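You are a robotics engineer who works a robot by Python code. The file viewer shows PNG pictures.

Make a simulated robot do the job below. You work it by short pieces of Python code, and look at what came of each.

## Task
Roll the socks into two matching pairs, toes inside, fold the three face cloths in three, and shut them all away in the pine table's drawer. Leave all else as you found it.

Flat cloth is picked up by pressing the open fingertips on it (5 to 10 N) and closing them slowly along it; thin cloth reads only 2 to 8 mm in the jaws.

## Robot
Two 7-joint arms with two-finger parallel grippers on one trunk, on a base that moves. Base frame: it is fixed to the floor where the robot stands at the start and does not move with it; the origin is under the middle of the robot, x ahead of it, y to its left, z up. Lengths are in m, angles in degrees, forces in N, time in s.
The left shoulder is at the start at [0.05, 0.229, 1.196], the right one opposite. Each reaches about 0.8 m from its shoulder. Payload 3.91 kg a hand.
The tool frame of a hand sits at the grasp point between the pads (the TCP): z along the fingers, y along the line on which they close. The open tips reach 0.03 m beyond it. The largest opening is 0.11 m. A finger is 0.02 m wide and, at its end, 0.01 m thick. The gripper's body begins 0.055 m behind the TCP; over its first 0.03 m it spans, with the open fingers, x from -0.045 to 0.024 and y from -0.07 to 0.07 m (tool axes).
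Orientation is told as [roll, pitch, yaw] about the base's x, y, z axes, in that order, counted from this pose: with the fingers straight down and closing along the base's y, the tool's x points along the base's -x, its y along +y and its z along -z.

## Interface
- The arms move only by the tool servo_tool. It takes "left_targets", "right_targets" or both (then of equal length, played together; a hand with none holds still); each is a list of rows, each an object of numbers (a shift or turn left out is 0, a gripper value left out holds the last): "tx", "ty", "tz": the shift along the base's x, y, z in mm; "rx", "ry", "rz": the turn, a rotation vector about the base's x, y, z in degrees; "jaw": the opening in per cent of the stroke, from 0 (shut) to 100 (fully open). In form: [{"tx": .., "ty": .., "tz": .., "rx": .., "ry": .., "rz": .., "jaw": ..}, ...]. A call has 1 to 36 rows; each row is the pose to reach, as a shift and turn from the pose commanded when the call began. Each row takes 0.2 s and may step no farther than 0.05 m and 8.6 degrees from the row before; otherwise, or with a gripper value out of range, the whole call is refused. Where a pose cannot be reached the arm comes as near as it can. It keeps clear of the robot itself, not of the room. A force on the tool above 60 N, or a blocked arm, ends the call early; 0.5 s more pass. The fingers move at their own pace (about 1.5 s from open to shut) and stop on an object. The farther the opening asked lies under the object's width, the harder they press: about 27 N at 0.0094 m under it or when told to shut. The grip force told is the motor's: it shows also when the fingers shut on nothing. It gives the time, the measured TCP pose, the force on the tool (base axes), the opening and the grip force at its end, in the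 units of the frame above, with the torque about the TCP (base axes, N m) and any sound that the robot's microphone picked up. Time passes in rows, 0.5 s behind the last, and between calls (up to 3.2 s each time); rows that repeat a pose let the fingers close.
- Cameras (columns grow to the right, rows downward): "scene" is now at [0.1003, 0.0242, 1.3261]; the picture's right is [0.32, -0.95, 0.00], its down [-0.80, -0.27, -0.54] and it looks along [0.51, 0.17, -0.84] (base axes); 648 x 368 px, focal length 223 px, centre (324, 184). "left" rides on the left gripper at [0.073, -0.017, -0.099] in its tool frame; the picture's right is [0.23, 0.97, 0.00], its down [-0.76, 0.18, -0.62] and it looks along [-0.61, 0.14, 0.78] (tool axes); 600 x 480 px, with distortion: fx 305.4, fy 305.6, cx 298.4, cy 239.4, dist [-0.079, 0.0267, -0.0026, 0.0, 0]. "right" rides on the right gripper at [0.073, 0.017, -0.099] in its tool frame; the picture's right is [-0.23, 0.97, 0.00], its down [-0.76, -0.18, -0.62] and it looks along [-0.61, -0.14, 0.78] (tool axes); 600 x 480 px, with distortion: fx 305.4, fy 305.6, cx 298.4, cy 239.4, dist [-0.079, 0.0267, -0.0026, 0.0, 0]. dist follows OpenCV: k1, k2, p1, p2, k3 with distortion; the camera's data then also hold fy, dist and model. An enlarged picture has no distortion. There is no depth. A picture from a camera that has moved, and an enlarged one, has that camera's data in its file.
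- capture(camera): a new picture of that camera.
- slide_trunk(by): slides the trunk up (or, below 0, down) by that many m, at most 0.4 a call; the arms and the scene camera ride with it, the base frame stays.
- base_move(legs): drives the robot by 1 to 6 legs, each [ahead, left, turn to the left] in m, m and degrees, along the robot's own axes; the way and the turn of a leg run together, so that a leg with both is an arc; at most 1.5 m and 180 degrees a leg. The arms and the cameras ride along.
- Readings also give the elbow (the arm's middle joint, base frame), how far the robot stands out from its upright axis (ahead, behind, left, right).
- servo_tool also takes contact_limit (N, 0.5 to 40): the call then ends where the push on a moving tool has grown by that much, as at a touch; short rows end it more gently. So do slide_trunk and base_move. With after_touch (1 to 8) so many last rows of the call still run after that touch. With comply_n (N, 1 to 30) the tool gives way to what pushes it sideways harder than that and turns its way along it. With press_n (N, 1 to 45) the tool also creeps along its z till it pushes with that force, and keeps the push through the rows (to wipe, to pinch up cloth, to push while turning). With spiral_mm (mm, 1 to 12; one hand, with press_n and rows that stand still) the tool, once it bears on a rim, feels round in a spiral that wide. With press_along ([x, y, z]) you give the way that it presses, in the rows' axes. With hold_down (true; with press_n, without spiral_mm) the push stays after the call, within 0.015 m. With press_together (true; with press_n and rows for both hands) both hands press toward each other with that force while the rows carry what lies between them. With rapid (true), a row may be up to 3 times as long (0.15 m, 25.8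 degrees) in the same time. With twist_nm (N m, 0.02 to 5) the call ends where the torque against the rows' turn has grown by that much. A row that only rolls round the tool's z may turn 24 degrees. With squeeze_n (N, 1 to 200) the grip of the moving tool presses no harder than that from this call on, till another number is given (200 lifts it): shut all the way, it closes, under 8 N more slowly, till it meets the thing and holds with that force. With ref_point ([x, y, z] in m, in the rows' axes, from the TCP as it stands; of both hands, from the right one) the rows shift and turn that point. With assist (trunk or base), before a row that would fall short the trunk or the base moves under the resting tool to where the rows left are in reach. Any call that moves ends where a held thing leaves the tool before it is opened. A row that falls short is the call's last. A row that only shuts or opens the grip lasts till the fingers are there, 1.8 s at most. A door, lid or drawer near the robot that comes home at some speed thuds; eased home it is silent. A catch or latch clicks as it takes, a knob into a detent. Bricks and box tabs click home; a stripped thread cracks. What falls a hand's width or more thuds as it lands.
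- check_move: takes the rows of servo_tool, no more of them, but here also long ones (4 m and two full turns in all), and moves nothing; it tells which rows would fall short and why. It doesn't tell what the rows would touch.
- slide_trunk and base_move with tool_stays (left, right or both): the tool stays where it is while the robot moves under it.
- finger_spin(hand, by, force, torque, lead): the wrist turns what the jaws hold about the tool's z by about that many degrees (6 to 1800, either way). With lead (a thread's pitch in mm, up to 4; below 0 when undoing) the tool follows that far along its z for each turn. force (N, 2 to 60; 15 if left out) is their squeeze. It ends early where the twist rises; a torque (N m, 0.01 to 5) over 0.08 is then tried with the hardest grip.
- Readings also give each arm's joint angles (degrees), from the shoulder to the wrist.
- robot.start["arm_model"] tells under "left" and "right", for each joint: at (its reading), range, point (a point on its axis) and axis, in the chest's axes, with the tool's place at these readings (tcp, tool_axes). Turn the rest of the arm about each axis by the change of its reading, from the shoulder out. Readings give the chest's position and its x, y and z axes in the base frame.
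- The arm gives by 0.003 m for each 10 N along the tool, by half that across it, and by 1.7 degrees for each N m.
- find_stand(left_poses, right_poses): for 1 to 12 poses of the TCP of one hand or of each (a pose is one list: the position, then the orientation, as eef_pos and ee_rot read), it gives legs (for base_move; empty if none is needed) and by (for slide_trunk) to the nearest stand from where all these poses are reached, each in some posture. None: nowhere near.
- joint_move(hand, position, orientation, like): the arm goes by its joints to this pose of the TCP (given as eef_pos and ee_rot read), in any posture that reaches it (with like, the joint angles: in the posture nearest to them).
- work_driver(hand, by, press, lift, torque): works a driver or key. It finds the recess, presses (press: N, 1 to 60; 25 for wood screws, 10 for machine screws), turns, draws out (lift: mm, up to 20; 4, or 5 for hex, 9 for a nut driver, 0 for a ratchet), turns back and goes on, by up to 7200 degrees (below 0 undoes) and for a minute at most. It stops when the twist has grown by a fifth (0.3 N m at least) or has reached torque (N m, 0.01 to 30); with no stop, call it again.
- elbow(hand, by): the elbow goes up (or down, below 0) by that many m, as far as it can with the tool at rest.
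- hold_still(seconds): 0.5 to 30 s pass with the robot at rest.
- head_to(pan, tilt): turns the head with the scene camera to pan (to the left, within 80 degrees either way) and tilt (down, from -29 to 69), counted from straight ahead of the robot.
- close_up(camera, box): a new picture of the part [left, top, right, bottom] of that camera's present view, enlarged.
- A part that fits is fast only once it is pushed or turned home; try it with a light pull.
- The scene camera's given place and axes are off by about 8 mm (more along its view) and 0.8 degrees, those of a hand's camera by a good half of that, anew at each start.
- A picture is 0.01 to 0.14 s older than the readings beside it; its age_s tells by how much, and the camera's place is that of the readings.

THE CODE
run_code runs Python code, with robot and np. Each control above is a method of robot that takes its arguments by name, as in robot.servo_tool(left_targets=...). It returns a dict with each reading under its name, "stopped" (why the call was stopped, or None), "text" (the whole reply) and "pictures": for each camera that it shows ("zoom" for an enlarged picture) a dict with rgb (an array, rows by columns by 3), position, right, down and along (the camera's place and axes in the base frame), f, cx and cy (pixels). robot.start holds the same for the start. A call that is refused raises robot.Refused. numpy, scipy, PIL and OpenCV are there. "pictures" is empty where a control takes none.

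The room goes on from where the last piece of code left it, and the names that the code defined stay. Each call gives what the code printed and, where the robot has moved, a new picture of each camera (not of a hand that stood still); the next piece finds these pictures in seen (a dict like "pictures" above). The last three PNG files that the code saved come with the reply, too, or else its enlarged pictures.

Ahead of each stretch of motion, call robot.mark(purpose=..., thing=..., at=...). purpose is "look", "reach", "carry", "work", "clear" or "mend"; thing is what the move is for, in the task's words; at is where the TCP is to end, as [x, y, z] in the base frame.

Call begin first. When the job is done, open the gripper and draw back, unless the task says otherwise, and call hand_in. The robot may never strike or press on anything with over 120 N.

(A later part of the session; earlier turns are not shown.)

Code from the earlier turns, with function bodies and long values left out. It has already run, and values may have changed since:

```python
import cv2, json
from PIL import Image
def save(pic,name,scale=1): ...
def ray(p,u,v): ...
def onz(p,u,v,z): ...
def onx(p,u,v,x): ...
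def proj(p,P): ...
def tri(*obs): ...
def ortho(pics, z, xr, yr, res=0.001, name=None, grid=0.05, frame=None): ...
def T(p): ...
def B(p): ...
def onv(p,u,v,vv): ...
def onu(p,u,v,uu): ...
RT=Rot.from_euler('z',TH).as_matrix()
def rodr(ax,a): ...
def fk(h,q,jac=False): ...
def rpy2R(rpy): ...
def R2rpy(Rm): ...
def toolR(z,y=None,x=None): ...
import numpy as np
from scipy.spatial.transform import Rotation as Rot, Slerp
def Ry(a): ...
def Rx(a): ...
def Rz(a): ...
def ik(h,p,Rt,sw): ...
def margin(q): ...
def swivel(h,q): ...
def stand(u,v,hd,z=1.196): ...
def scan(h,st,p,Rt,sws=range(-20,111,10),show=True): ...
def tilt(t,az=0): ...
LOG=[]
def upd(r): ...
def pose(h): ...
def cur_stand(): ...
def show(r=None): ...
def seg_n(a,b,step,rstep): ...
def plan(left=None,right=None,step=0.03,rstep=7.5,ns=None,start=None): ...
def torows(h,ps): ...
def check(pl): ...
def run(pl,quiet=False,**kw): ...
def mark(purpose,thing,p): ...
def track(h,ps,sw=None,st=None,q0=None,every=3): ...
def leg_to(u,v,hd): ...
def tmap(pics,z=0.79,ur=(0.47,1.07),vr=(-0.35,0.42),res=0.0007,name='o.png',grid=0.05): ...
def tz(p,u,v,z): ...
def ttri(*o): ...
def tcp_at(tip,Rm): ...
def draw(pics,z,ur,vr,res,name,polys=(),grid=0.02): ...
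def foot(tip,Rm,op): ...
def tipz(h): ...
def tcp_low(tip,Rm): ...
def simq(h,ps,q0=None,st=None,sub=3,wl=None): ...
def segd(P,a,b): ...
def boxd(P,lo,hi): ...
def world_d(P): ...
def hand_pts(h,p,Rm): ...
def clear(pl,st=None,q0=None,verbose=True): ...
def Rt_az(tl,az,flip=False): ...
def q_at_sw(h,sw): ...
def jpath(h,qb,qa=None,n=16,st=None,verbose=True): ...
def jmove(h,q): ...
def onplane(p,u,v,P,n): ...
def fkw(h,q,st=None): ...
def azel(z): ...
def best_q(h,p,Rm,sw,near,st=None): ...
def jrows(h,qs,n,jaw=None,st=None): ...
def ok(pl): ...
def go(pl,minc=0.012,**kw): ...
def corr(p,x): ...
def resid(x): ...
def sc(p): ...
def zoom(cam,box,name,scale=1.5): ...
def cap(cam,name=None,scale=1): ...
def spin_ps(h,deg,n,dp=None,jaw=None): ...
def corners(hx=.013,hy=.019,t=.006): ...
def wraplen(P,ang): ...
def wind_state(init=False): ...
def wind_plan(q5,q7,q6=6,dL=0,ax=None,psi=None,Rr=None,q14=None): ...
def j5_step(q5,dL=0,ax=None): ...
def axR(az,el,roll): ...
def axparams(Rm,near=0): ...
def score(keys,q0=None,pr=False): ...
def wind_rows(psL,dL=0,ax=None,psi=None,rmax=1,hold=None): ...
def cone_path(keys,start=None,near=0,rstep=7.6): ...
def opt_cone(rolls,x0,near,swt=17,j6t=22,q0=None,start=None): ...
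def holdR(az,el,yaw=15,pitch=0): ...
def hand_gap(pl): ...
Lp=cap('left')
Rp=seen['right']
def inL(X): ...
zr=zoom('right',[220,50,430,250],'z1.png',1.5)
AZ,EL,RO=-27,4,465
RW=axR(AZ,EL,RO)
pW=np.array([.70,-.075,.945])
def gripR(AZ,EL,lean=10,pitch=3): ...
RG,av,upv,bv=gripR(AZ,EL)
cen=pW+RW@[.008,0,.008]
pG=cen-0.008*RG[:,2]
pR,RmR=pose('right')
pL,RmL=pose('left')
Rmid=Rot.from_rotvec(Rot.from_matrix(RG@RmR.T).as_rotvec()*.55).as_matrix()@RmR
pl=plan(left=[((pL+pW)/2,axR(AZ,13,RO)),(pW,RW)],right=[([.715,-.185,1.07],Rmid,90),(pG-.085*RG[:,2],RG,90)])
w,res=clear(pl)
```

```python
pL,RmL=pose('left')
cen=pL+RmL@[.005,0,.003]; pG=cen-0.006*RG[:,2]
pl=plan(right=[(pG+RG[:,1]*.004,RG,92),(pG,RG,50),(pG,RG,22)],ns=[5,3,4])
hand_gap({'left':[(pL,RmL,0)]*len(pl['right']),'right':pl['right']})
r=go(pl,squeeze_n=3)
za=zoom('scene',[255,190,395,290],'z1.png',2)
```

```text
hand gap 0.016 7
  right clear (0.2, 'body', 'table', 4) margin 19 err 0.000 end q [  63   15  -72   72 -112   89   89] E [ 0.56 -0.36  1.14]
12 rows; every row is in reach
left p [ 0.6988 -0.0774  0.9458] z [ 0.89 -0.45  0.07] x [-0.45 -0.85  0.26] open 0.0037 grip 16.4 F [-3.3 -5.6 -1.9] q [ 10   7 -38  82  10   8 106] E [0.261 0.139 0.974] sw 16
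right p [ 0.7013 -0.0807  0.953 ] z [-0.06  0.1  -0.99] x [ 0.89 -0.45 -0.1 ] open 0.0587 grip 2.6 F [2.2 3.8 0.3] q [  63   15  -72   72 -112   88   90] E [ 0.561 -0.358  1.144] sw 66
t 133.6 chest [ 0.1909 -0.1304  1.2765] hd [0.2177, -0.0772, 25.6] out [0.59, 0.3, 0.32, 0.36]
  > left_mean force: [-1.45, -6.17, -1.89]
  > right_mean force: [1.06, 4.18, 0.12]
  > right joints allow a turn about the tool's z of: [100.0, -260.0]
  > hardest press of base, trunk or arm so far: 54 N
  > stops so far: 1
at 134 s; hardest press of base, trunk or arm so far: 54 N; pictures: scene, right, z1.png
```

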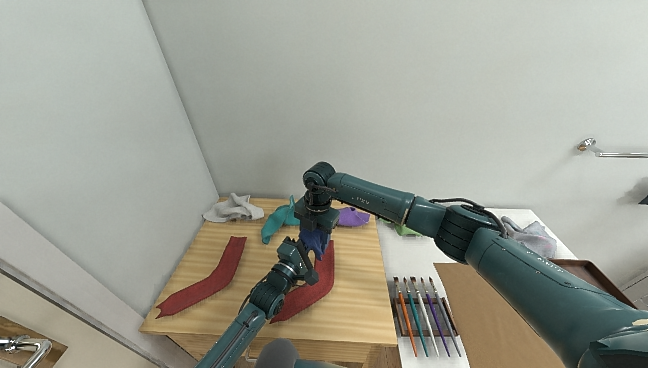

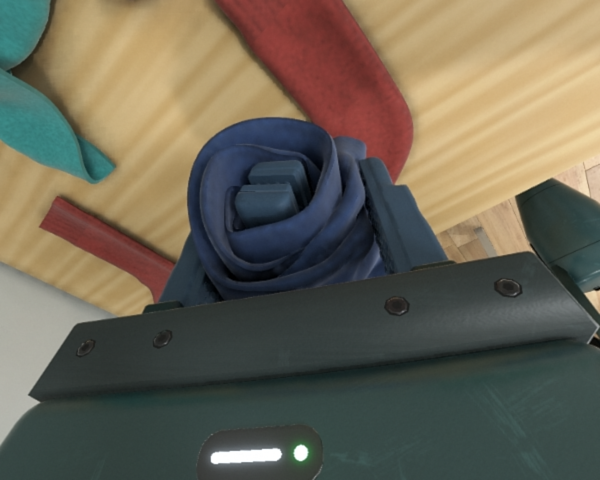

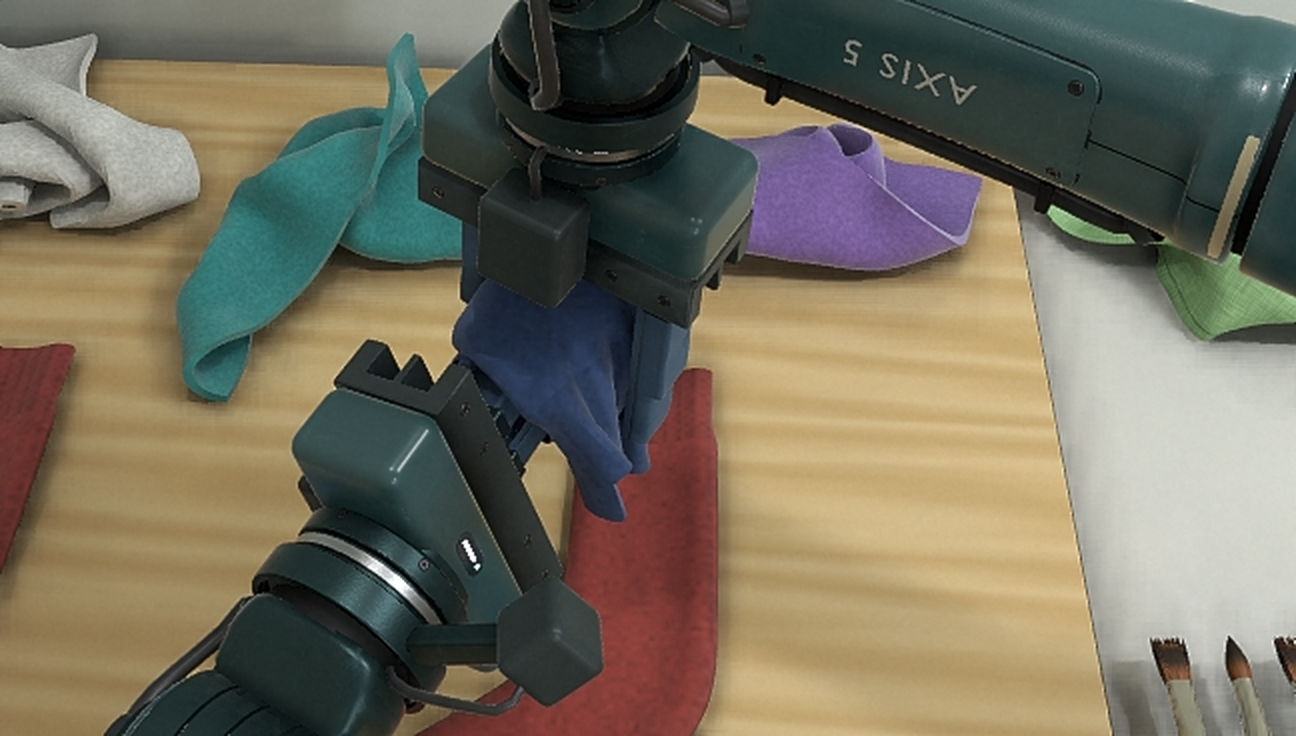

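```python
pR,RmR=pose('right'); pL,RmL=pose('left')
mark('work','blue socks',pL-.02*RmL[:,2])
r=run(plan(right=[(pR+bv*.005,None,22),(None,None,22)],ns=[2,3]),squeeze_n=3)
r=run(plan(left=[(None,None,7),(pL-.018*RmL[:,2],None,7)],ns=[1,5]),squeeze_n=20)
za=zoom('scene',[255,190,395,290],'z1.png',2); cap('right','z2.png',1.5);
```

```text
left p [ 0.6989 -0.0764  0.9455] z [ 0.89 -0.45  0.07] x [-0.45 -0.85  0.26] open 0.0037 grip 15.4 F [-3.1 -4.6 -1.9] q [ 10   7 -38  82  10   8 106] E [0.263 0.139 0.974] sw 16
right p [ 0.7032 -0.0771  0.9529] z [-0.06  0.1  -0.99] x [ 0.89 -0.44 -0.1 ] open 0.0526 grip 2.0 F [2.5 3.  0.1] q [  63   14  -72   71 -112   88   89] E [ 0.561 -0.353  1.145] sw 66
t 135.2 chest [ 0.191  -0.1303  1.2765] hd [0.2177, -0.0772, 25.6] out [0.59, 0.3, 0.32, 0.36]
  > left_mean force: [-1.05, -4.23, -2.07]
  > right_mean force: [0.76, 2.64, 0.0]
  > right joints allow a turn about the tool's z of: [100.0, -260.0]
  > hardest press of base, trunk or arm so far: 54 N
  > stops so far: 1
left p [ 0.6842 -0.0692  0.9447] z [ 0.89 -0.45  0.07] x [-0.45 -0.85  0.26] open 0.0069 grip 0.0 F [ 0.4 -5.3 -2.1] q [  7   9 -38  86  10   8 106] E [0.247 0.148 0.973] sw 16
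right p [ 0.7025 -0.0758  0.9525] z [-0.07  0.1  -0.99] x [ 0.89 -0.45 -0.11] open 0.046 grip 2.4 F [-1.2  3.9  0. ] q [  63   14  -72   70 -112   88   89] E [ 0.561 -0.353  1.144] sw 66
t 137.1 chest [ 0.191  -0.1303  1.2765] hd [0.2177, -0.0772, 25.6] out [0.59, 0.3, 0.33, 0.35]
  > left joints allow a turn about the tool's z of: [130.0, -110.0]
  > hardest press of base, trunk or arm so far: 54 N
  > stops so far: 1
at 137 s; hardest press of base, trunk or arm so far: 54 N; pictures: scene, right, left, z1.png, z2.png
```

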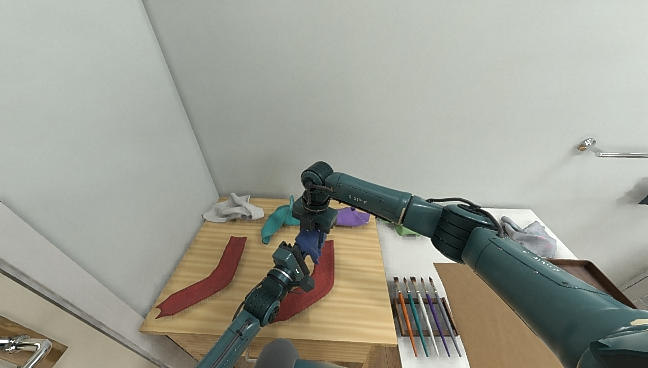

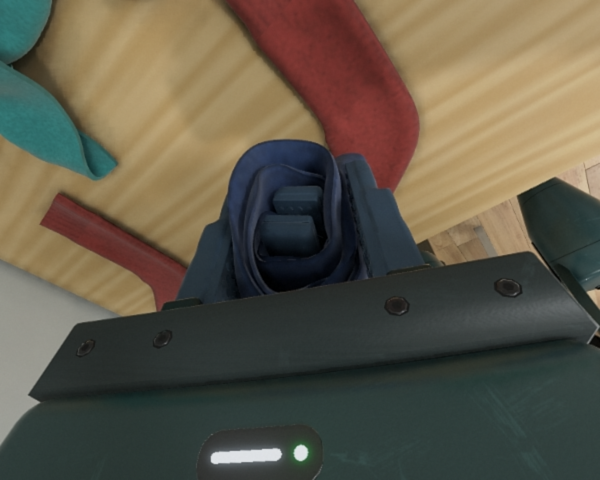

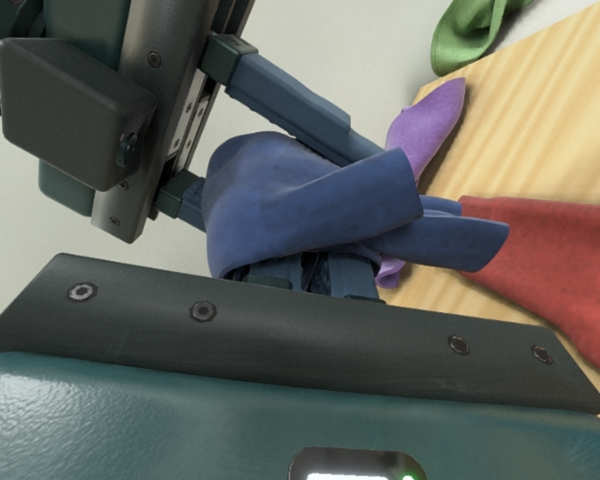

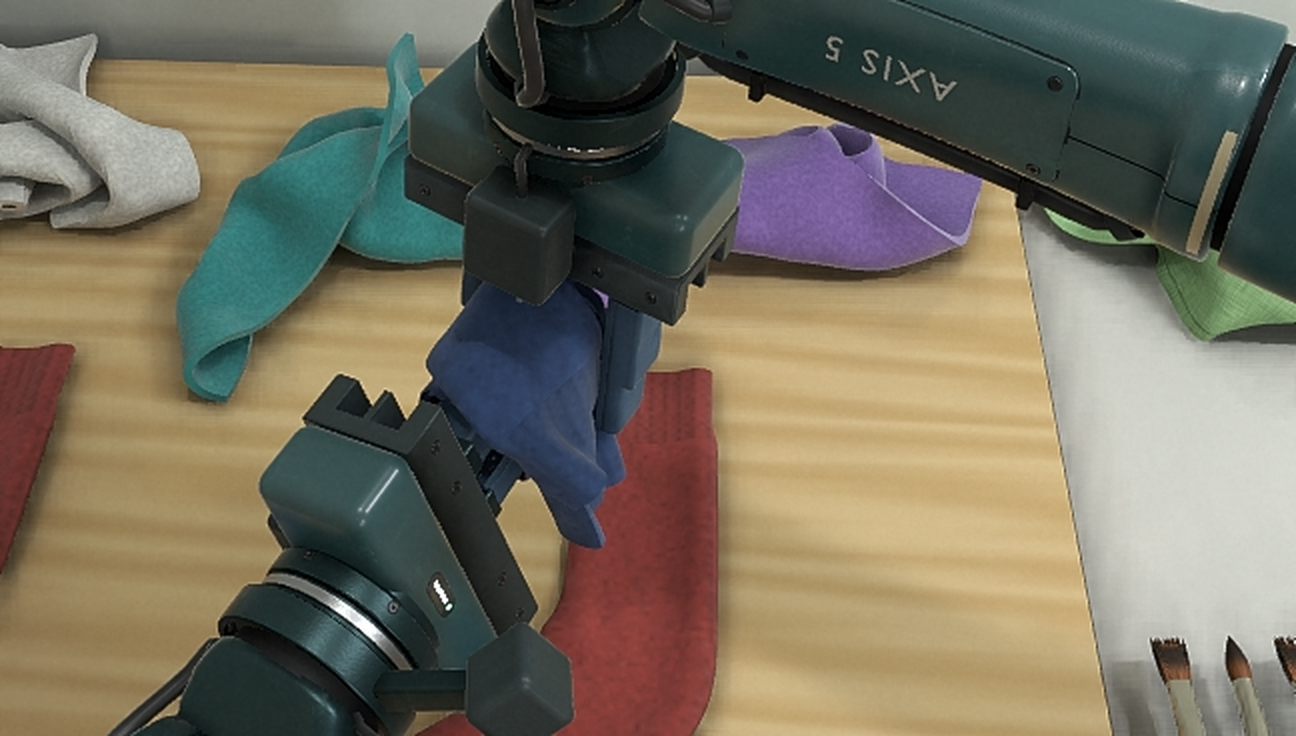

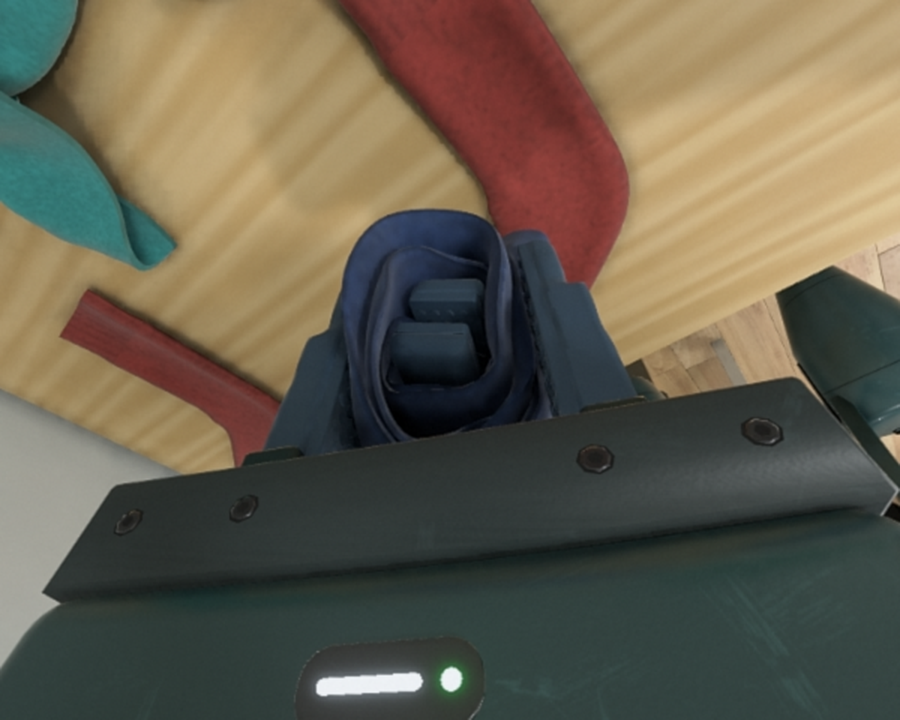

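```python
pR,RmR=pose('right'); pL,RmL=pose('left'); print('holder pad centre in left frame',RmL.T@(pR+.008*RmR[:,2]-pL))
r=run(plan(left=[(pL-.021*RmL[:,2],None,7)],right=[(pR+bv*.003,None,44)],ns=[5]))
pR,RmR=pose('right'); pL,RmL=pose('left'); print('holder pad centre in left frame',RmL.T@(pR+.008*RmR[:,2]-pL))
za=zoom('scene',[255,200,375,290],'z1.png',2); zoom('right',[180,110,430,310],'z2.png',1.5);
```

```text
holder pad centre in left frame [-0.0031  0.0006  0.0184]
STOPPED: stopped in row 4 (right hand): the held thing left the tool; the commanded pose is now the measured one
left p [ 0.6699 -0.0607  0.943 ] z [ 0.89 -0.45  0.07] x [-0.45 -0.85  0.26] open 0.007 grip 0.0 F [-0.5 -2.  -1.6] q [  5  10 -38  88  11   8 106] E [0.233 0.155 0.972] sw 17
right p [ 0.7041 -0.0761  0.9519] z [-0.07  0.1  -0.99] x [ 0.89 -0.45 -0.1 ] open 0.0415 grip 0.4 F [-0.5  0.4  0. ] q [  63   13  -72   70 -112   88   89] E [ 0.561 -0.351  1.145] sw 66
t 138.2 chest [ 0.1909 -0.1304  1.2765] hd [0.2177, -0.0772, 25.6] out [0.59, 0.3, 0.34, 0.35]
  > left joints allow a turn about the tool's z of: [150.0, -110.0]
  > right joints allow a turn about the tool's z of: [100.0, -260.0]
  > hardest press of base, trunk or arm so far: 54 N
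  > stops so far: 1
  > stopped in row 4 (right hand): the held thing left the tool; the commanded pose is now the measured one
holder pad centre in left frame [-0.0025  0.0008  0.0366]
at 139 s; hardest press of base, trunk or arm so far: 54 N; pictures: scene, right, left, z1.png, z2.png
```

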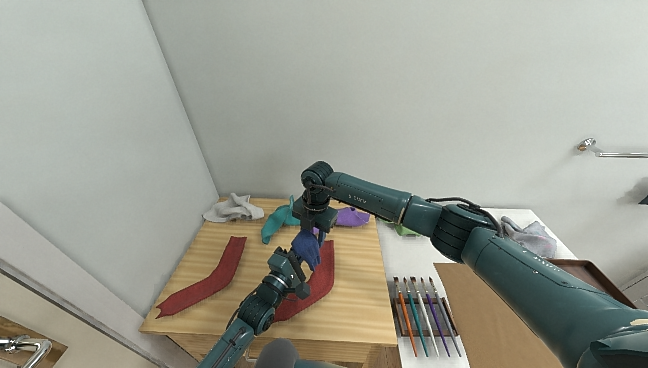

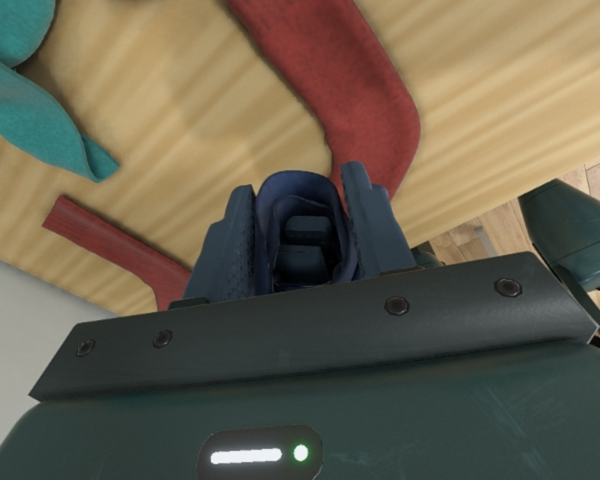

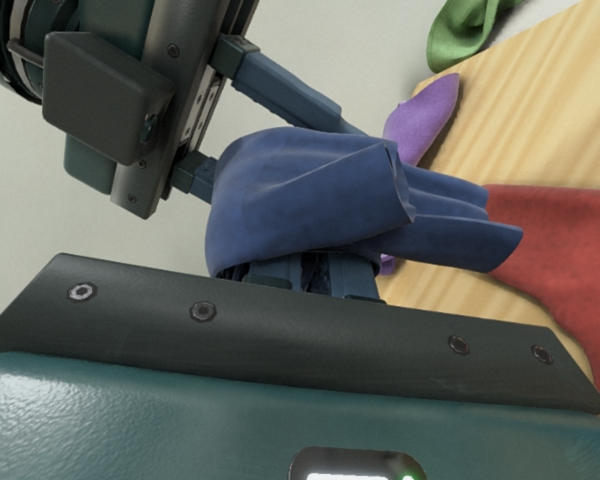

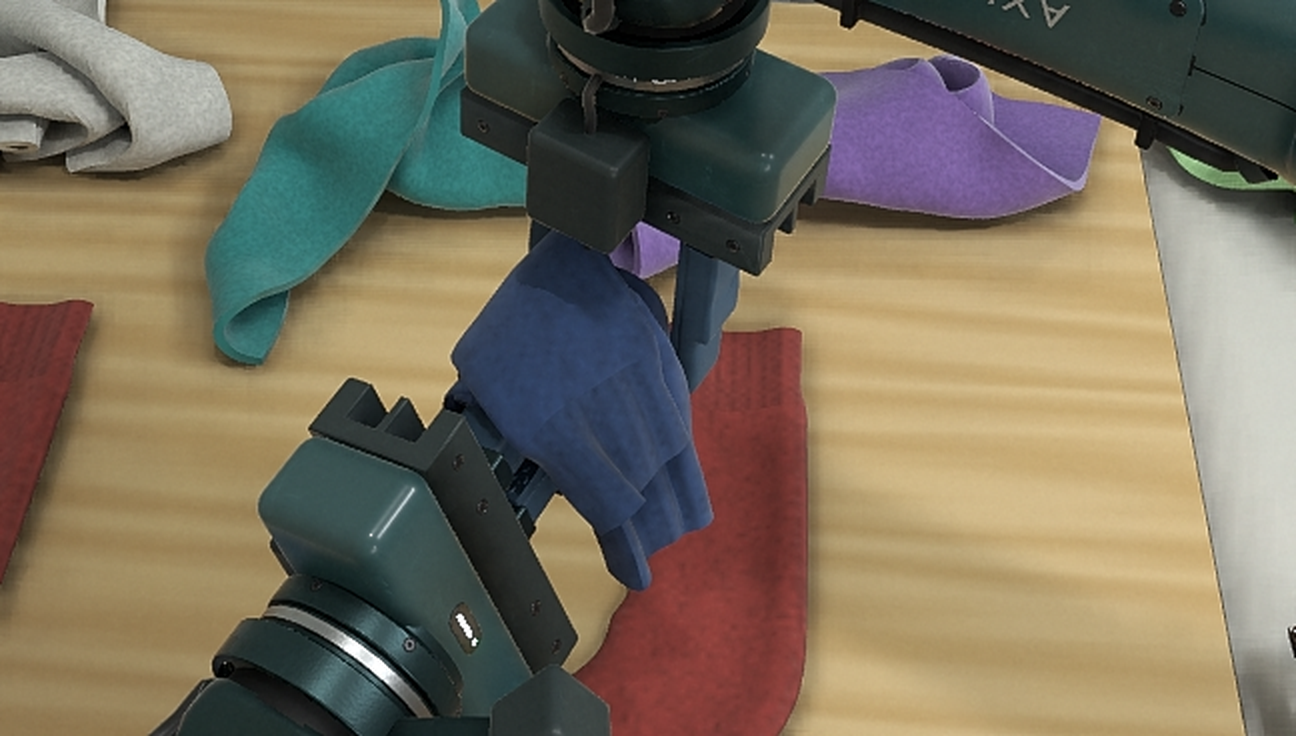

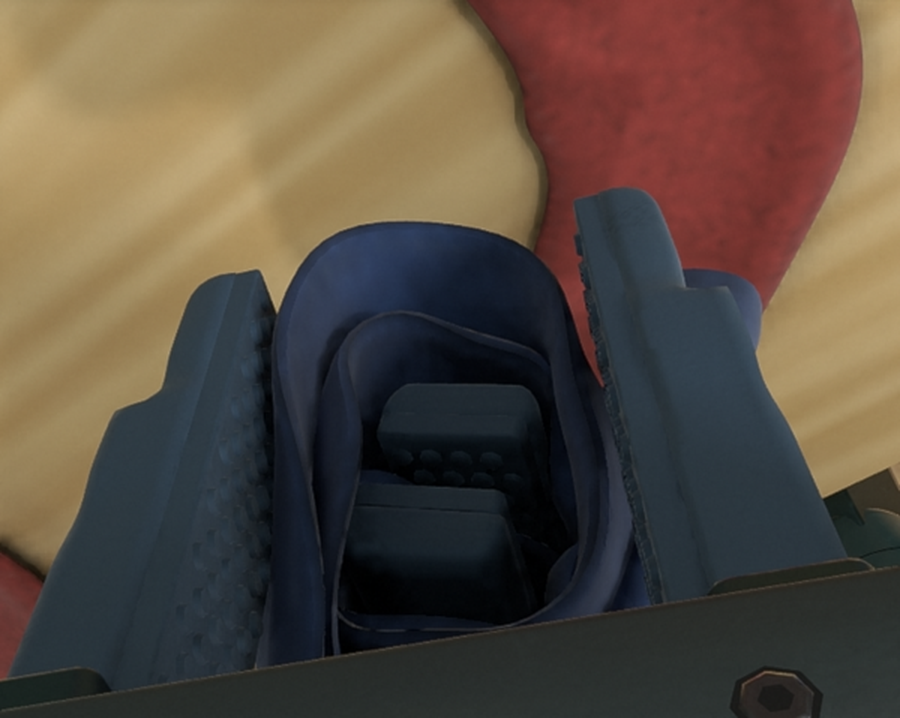

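```python
l=[x for x in LOG if abs(x.get('time_s',0)-120.1)<.06][-1]
pL0,RL0=T(l['left_eef_pos']),RT.T@rpy2R(l['left_ee_rot'])
for nm,uv,x in (('tips',(625,245),0.0),('far edge',(697,250),-.02),('far edge2',(712,340),-.022),('bottom',(650,437),-.005),('top',(600,88),-.005),('near first turn',(588,230),.014),('inner leg edge',(521,250),.022),('outer leg edge',(462,220),.035),('outer top',(530,52),.01)):
    X=onplane(zr,uv[0]/1.5,uv[1]/1.5,pL0+x*RL0[:,0],RL0[:,0]); print(nm,RL0.T@(X-pL0))
zoom('left',[150,80,560,330],'z1.png',1.8);
```

```text
tips [-0.     -0.0139  0.0341]
far edge [-0.02   -0.012   0.0433]
far edge2 [-0.022   0.005   0.0451]
bottom [-0.005   0.0209  0.0356]
top [-0.005  -0.0409  0.0303]
near first turn [ 0.014  -0.0164  0.0312]
inner leg edge [ 0.022  -0.0147  0.0218]
outer leg edge [ 0.035  -0.0197  0.0167]
outer top [ 0.01   -0.046   0.0225]
at 139 s; hardest press of base, trunk or arm so far: 54 N; pictures: z1.png
```

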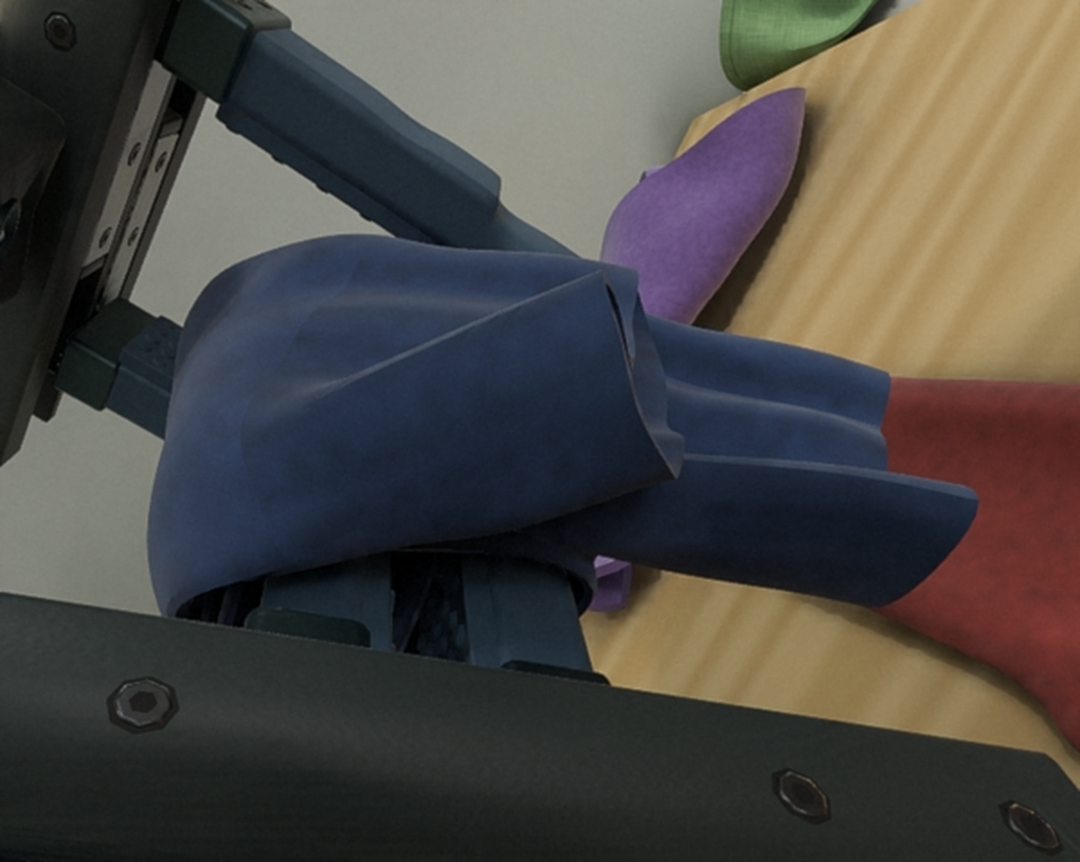

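```python
zl=zoom('left',[150,80,560,330],'t.png',1.8); pL,RmL=pose('left')
for nm,uv,x in (('first turn edge',(480,550),.012),('carriage front',(310,612),.013),('rail edge',(500,668),.024),('outer leg edge',(300,568),.026),('top edge',(180,600),.005),('top edge',(165,612),0.0),('upper finger outer',(268,580),.011),('lower finger outer',(580,600),.011),('cuff corner',(680,478),.04)):
    X=onplane(zl,uv[0]/1.8,uv[1]/1.8,pL+x*RmL[:,0],RmL[:,0]); print(nm,RmL.T@(X-pL))
za=zoom('scene',[270,215,335,275],'z1.png',2)
im=np.array(Image.open('z1.png'))
for z in (-.055,-.04,-.03,-.02,0,.03):
    for y in (-.025,):
        uv=proj(za,B(pL+RmL@[0,y,z]))[0]*2; cv2.circle(im,tuple(int(a) for a in uv),4,(255,255,0),-1); cv2.putText(im,str(z),(int(uv[0])-70,int(uv[1])),0,.5,(255,255,0),1)
Image.fromarray(im).save('z1.png')
```

```text
first turn edge [ 0.012   0.0107 -0.0217]
carriage front [ 0.013  -0.0111 -0.039 ]
rail edge [ 0.024   0.0056 -0.0529]
outer leg edge [ 0.026  -0.0137 -0.0464]
top edge [ 0.005  -0.0261 -0.0327]
top edge [ 0.     -0.0281 -0.0304]
upper finger outer [ 0.011  -0.0162 -0.033 ]
lower finger outer [ 0.011   0.0242 -0.027 ]
cuff corner [ 0.04    0.0194 -0.0406]
at 139 s; hardest press of base, trunk or arm so far: 54 N; pictures: t.png, z1.png
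```

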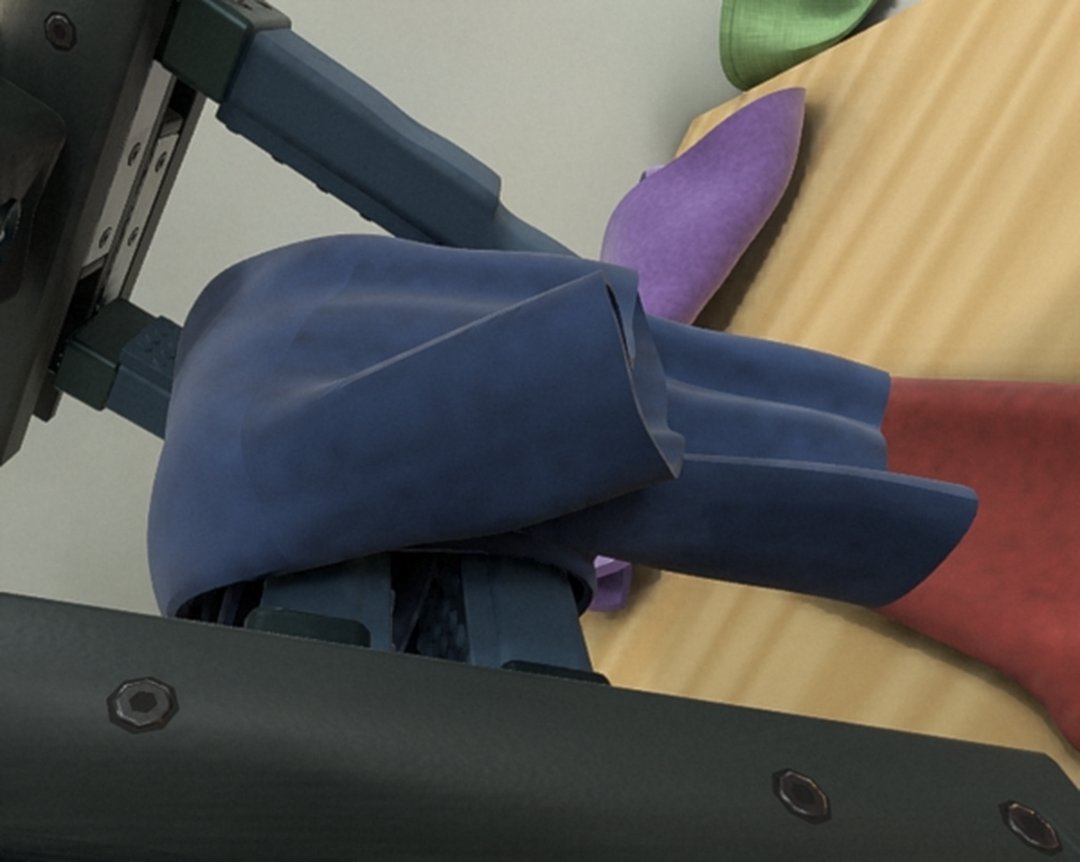

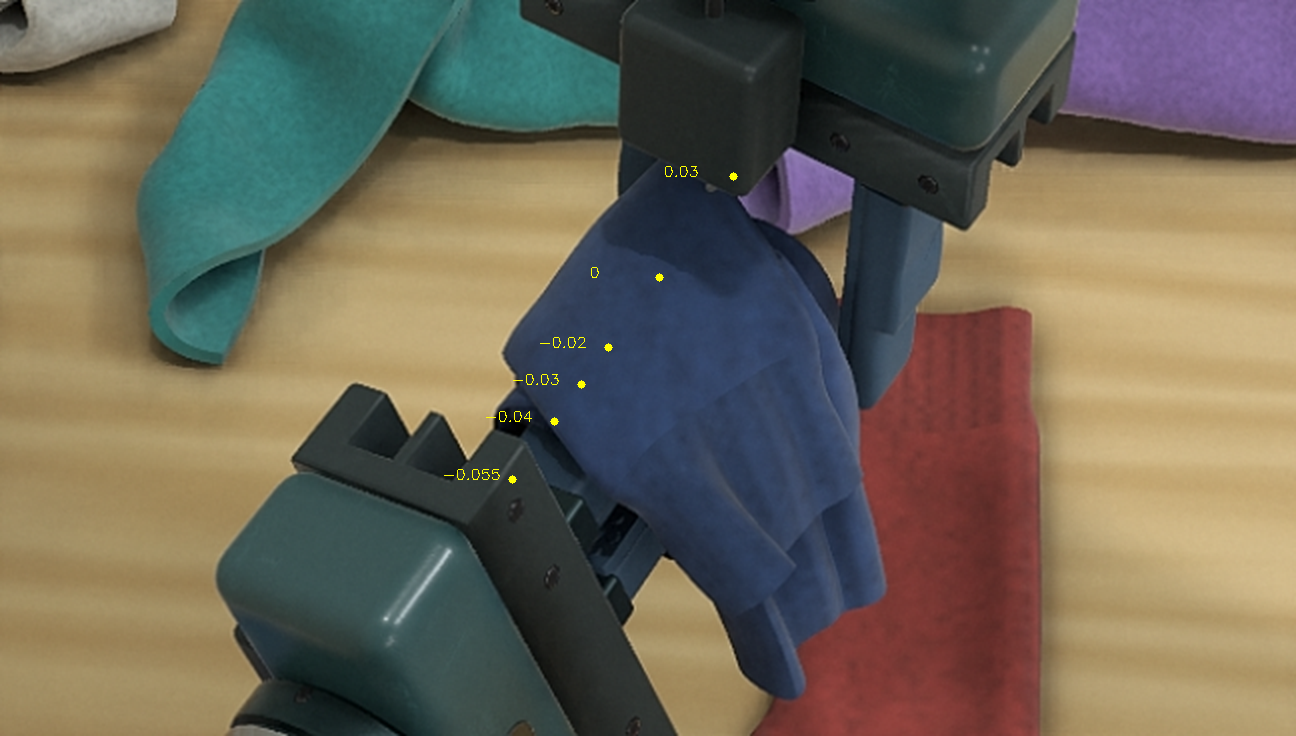

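```python
pR,RmR=pose('right'); pL,RmL=pose('left')
mark('mend','blue socks',pL)
r=run(plan(left=[(None,None,7),(pL+.020*RmL[:,2],None,13)],right=[(pR+bv*.002,None,72),(None,None,72)],ns=[1,3]),quiet=True)
r=run(plan(right=[(None,None,45),(None,None,20),(None,None,20)],ns=[1,2,2]),squeeze_n=4)
pR,RmR=pose('right'); pL,RmL=pose('left'); print('holder pad centre in left frame',RmL.T@(pR+.008*RmR[:,2]-pL))
zoom('left',[150,80,560,330],'z1.png',1.5); zoom('right',[180,90,430,290],'z2.png',1.5);
```

```text
left p [ 0.688  -0.0702  0.9446] z [ 0.89 -0.45  0.07] x [-0.45 -0.85  0.26] open 0.013 grip 0.1 F [-0.4 -1.8 -1.8] q [  8   8 -38  85  11   8 106] E [0.251 0.146 0.973] sw 16
right p [ 0.705  -0.0739  0.952 ] z [-0.07  0.09 -0.99] x [ 0.89 -0.45 -0.1 ] open 0.0451 grip 3.5 F [-0.2  0.4  0.1] q [  64   13  -72   69 -112   88   89] E [ 0.562 -0.348  1.146] sw 66
t 144.1 chest [ 0.1909 -0.1304  1.2765] hd [0.2177, -0.0772, 25.6] out [0.59, 0.3, 0.33, 0.35]
  > left_mean force: [0.14, -1.83, -1.84]
  > right_mean force: [-0.22, 0.01, 0.25]
  > right joints allow a turn about the tool's z of: [100.0, -260.0]
  > hardest press of base, trunk or arm so far: 54 N
  > stops so far: 1
holder pad centre in left frame [-0.005   0.0003  0.016 ]
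at 145 s; hardest press of base, trunk or arm so far: 54 N; pictures: scene, right, left, z1.png, z2.png
```

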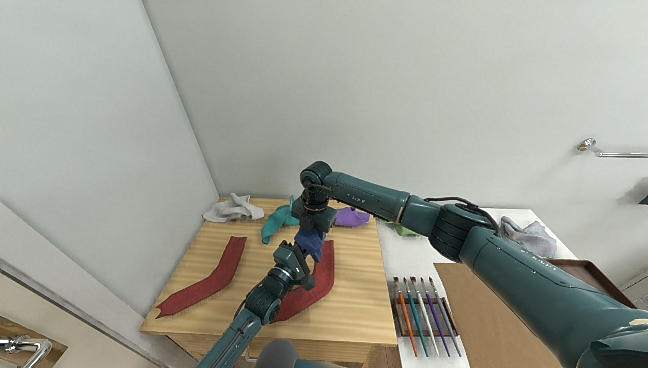

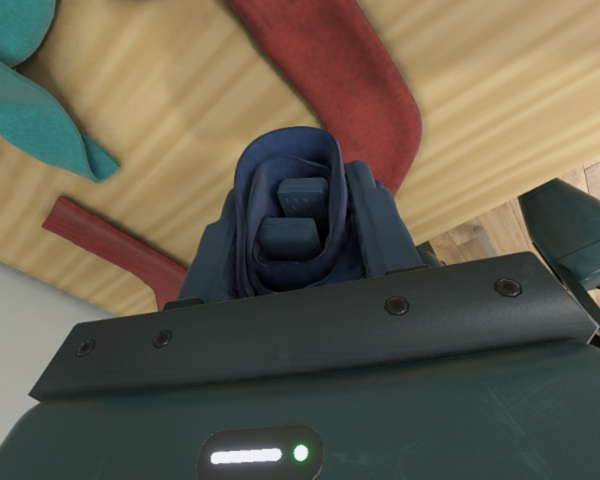

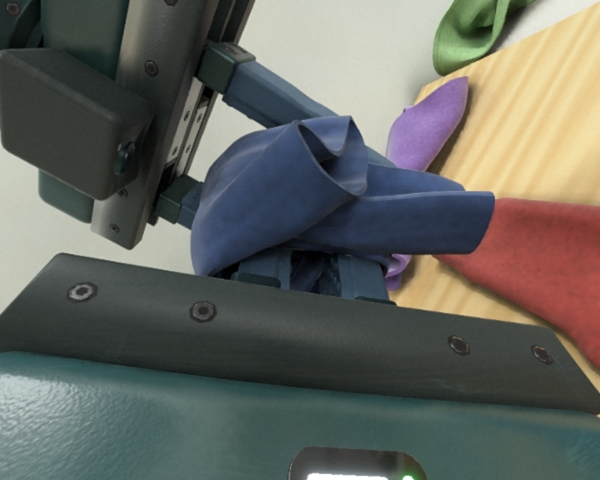

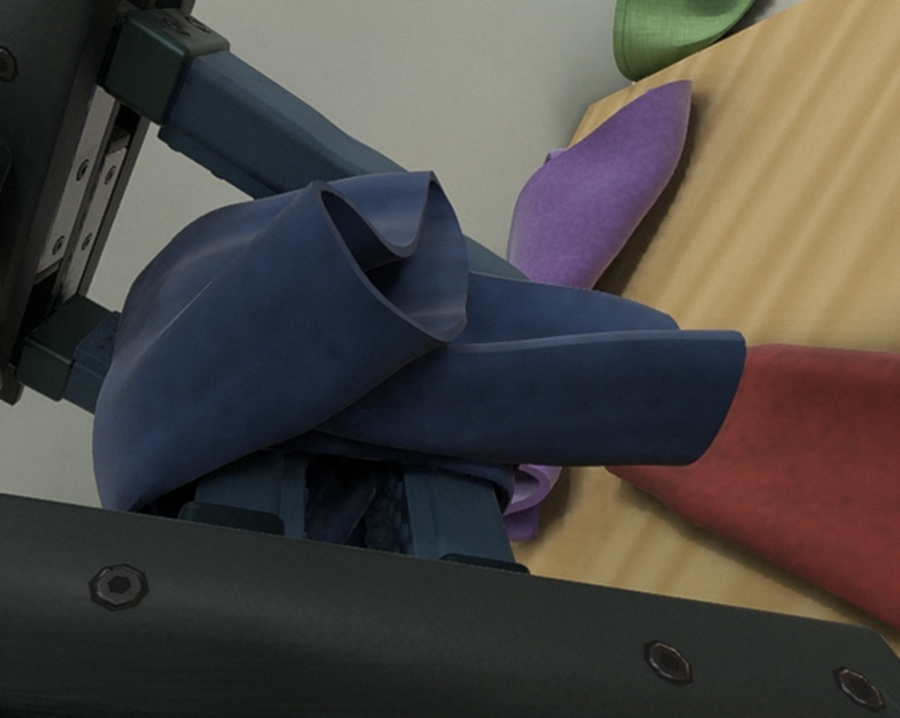

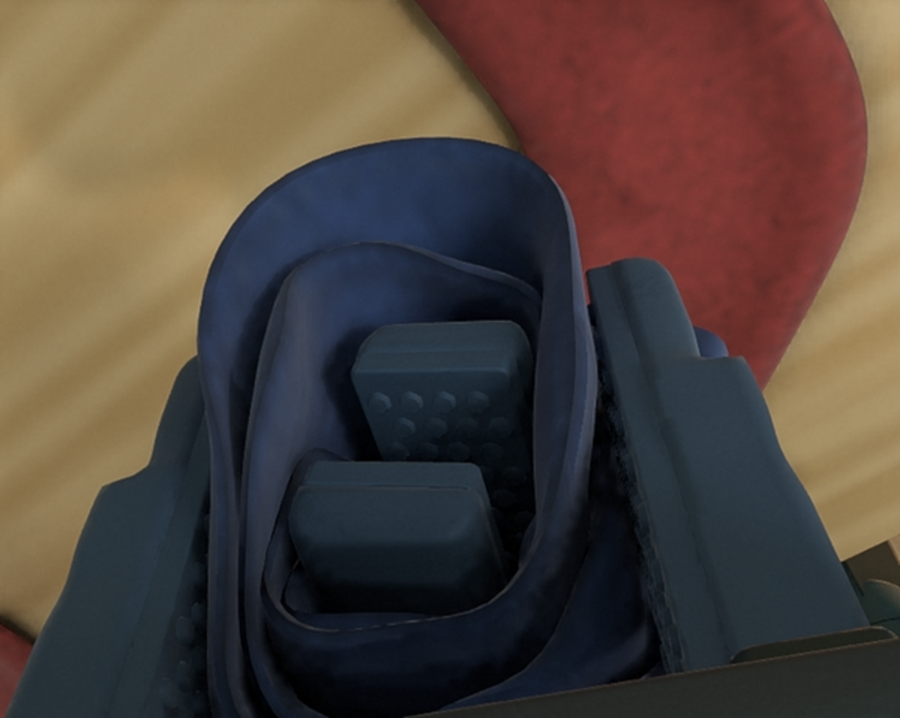

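```python
pL,RmL=pose('left')
r=run(plan(left=[(pL-.004*RmL[:,2],None,5.5),(pL-.014*RmL[:,2],None,5.5)],ns=[1,2]),squeeze_n=20)
zoom('left',[150,80,560,330],'z1.png',1.5); zoom('right',[180,90,430,290],'z2.png',1.5); za=zoom('scene',[265,210,345,280],'z3.png',1.6)
```

```text
left p [ 0.6756 -0.0637  0.9438] z [ 0.89 -0.45  0.07] x [-0.45 -0.85  0.26] open 0.0061 grip 0.0 F [ 0.4 -1.6 -1.7] q [  6  10 -38  87  11   8 105] E [0.238 0.152 0.972] sw 17
right p [ 0.705  -0.074   0.9518] z [-0.07  0.09 -0.99] x [ 0.89 -0.45 -0.1 ] open 0.0367 grip 3.5 F [-1.1 -0.1 -0.1] q [  64   13  -72   69 -112   88   89] E [ 0.562 -0.349  1.145] sw 66
t 145.7 chest [ 0.191  -0.1306  1.2765] hd [0.2177, -0.0772, 25.6] out [0.59, 0.3, 0.34, 0.35]
  > left joints allow a turn about the tool's z of: [150.0, -110.0]
  > hardest press of base, trunk or arm so far: 54 N
  > stops so far: 1
at 146 s; hardest press of base, trunk or arm so far: 54 N; pictures: scene, right, left, z1.png, z2.png, z3.png
```

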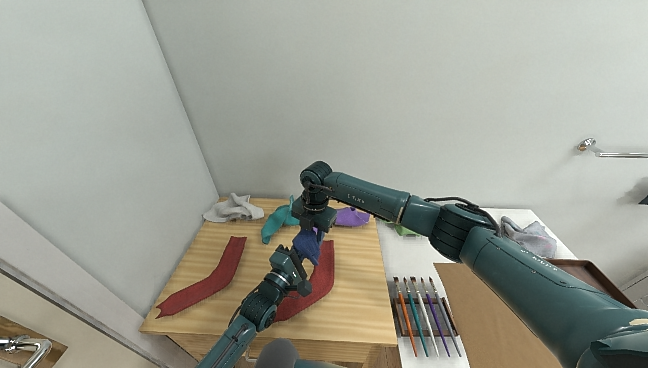

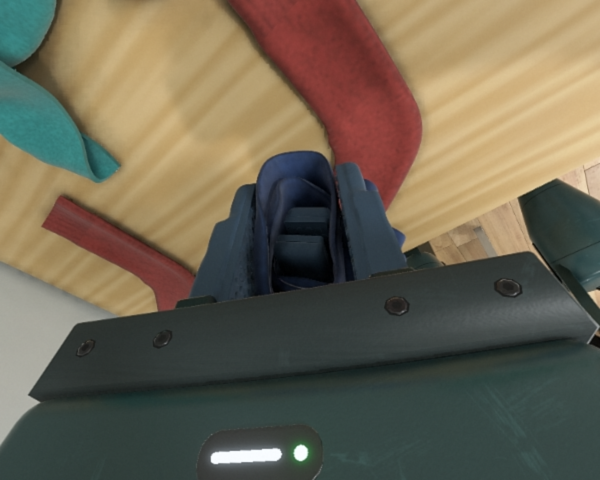

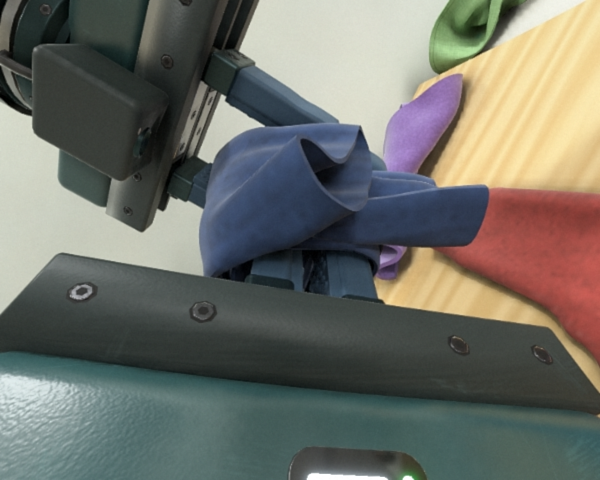

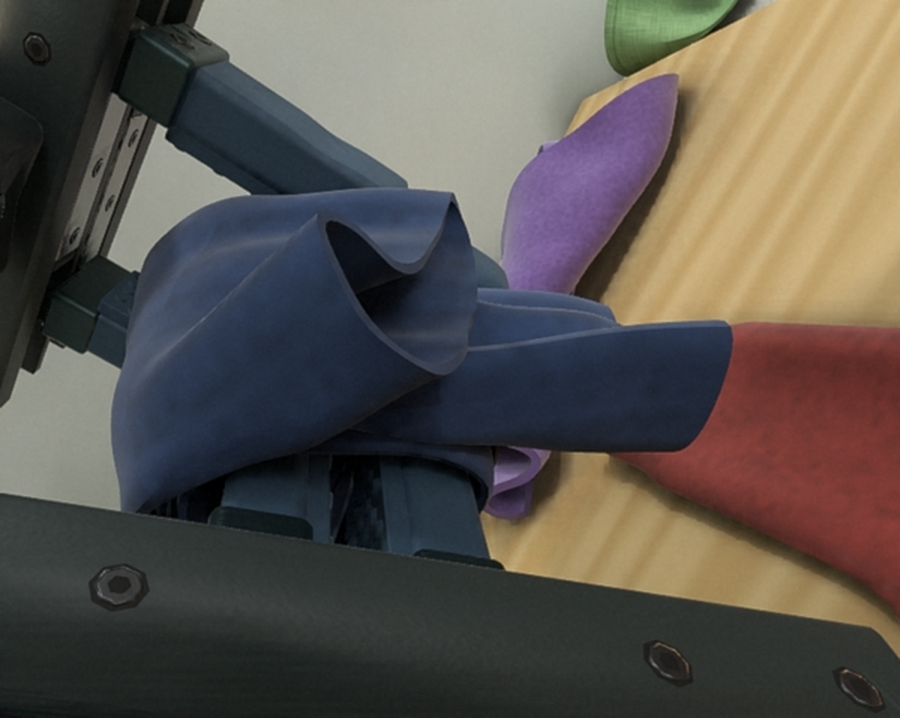

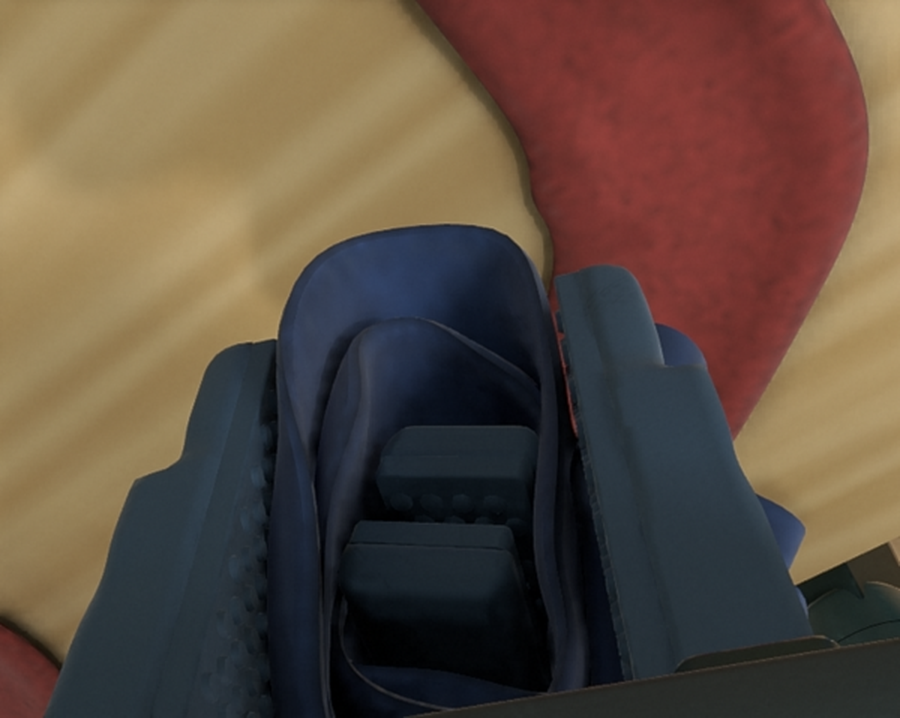

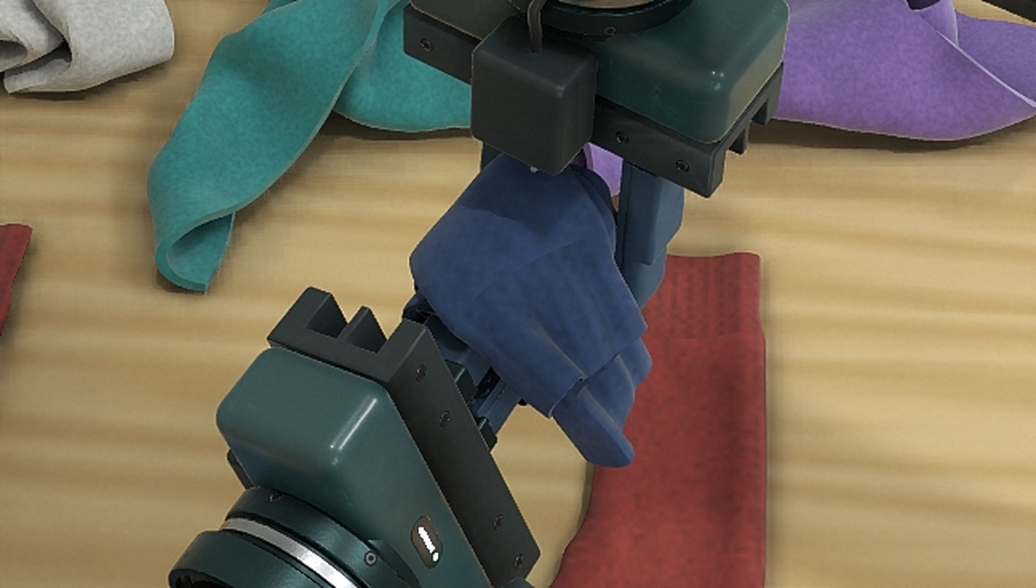

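```python
pR,RmR=pose('right'); pL,RmL=pose('left')
AZ2,EL2,RO2=-40,-31,405
RW2=axR(AZ2,EL2,RO2); A2_=axR(AZ2,EL2,0); b2=np.cross(-A2_[:,0],A2_[:,2])
pLand=np.array([.675,-.225,.846]); pAbove=pLand+b2*.035+[0,0,.075]
def pushR(RW,lean=15,skew=0):
    z=RW@np.array([np.sin(np.radians(skew)),np.cos(np.radians(skew)),0]); z=z*np.cos(np.radians(lean))-RW[:,2]*np.sin(np.radians(lean))
    return toolR(z,y=RW[:,2])
RP=pushR(RW2); print(RP)
pWait=pLand-.13*RP[:,2]+[0,-.03,.04]
Rm1=Rot.from_rotvec(Rot.from_matrix(RP@RmR.T).as_rotvec()*.45).as_matrix()@RmR
mark('clear','blue socks',pR-.07*RmR[:,2])
r=run(plan(right=[(None,None,70),(pR-.075*RmR[:,2],None,80)],ns=[1,3]),quiet=True,squeeze_n=4)
pl=plan(left=[([.69,-.10,.95],axR(-30,-10,445)),(pAbove,RW2)],right=[([.70,-.25,1.06],Rm1,85),(pWait,RP,85)])
hand_gap(pl); w,res=clear(pl); check(pl)
for h in res:
    for o in res[h][::3]: print(h,np.round(o[0]).astype(int))
```

```text
[[ 0.7335  0.6797 -0.0004]
 [ 0.3076 -0.3314  0.8919]
 [ 0.6061 -0.6544 -0.4522]]
hand gap 0.088 0
  left clear (0.064, 'body', 'table', 0) margin 29 err 0.001 end q [ 40   6 -74  80  12 -33  78] E [0.4  0.15 1.04]
  right clear (0.097, 'body', 'white', 12) margin 22 err 0.001 end q [ 20  61 -36  77 -48  69 -53] E [ 0.4  -0.6   1.13]
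13 rows; every row is in reach
left [  6  10 -38  88   9   4 104]
left [ 10  10 -41  91   5  -7 100]
left [ 16  10 -48  91   3 -17  95]
left [ 28  10 -61  86   6 -25  88]
left [ 40   6 -74  80  12 -33  78]
right [  68   22  -67   83 -107   93   87]
right [  60   43  -60  101 -103   81   68]
right [ 48  61 -51 106 -89  65  37]
right [ 30  67 -44  97 -65  54 -10]
right [ 20  61 -36  77 -48  69 -53]
at 148 s; hardest press of base, trunk or arm so far: 54 N; pictures: scene, right
```

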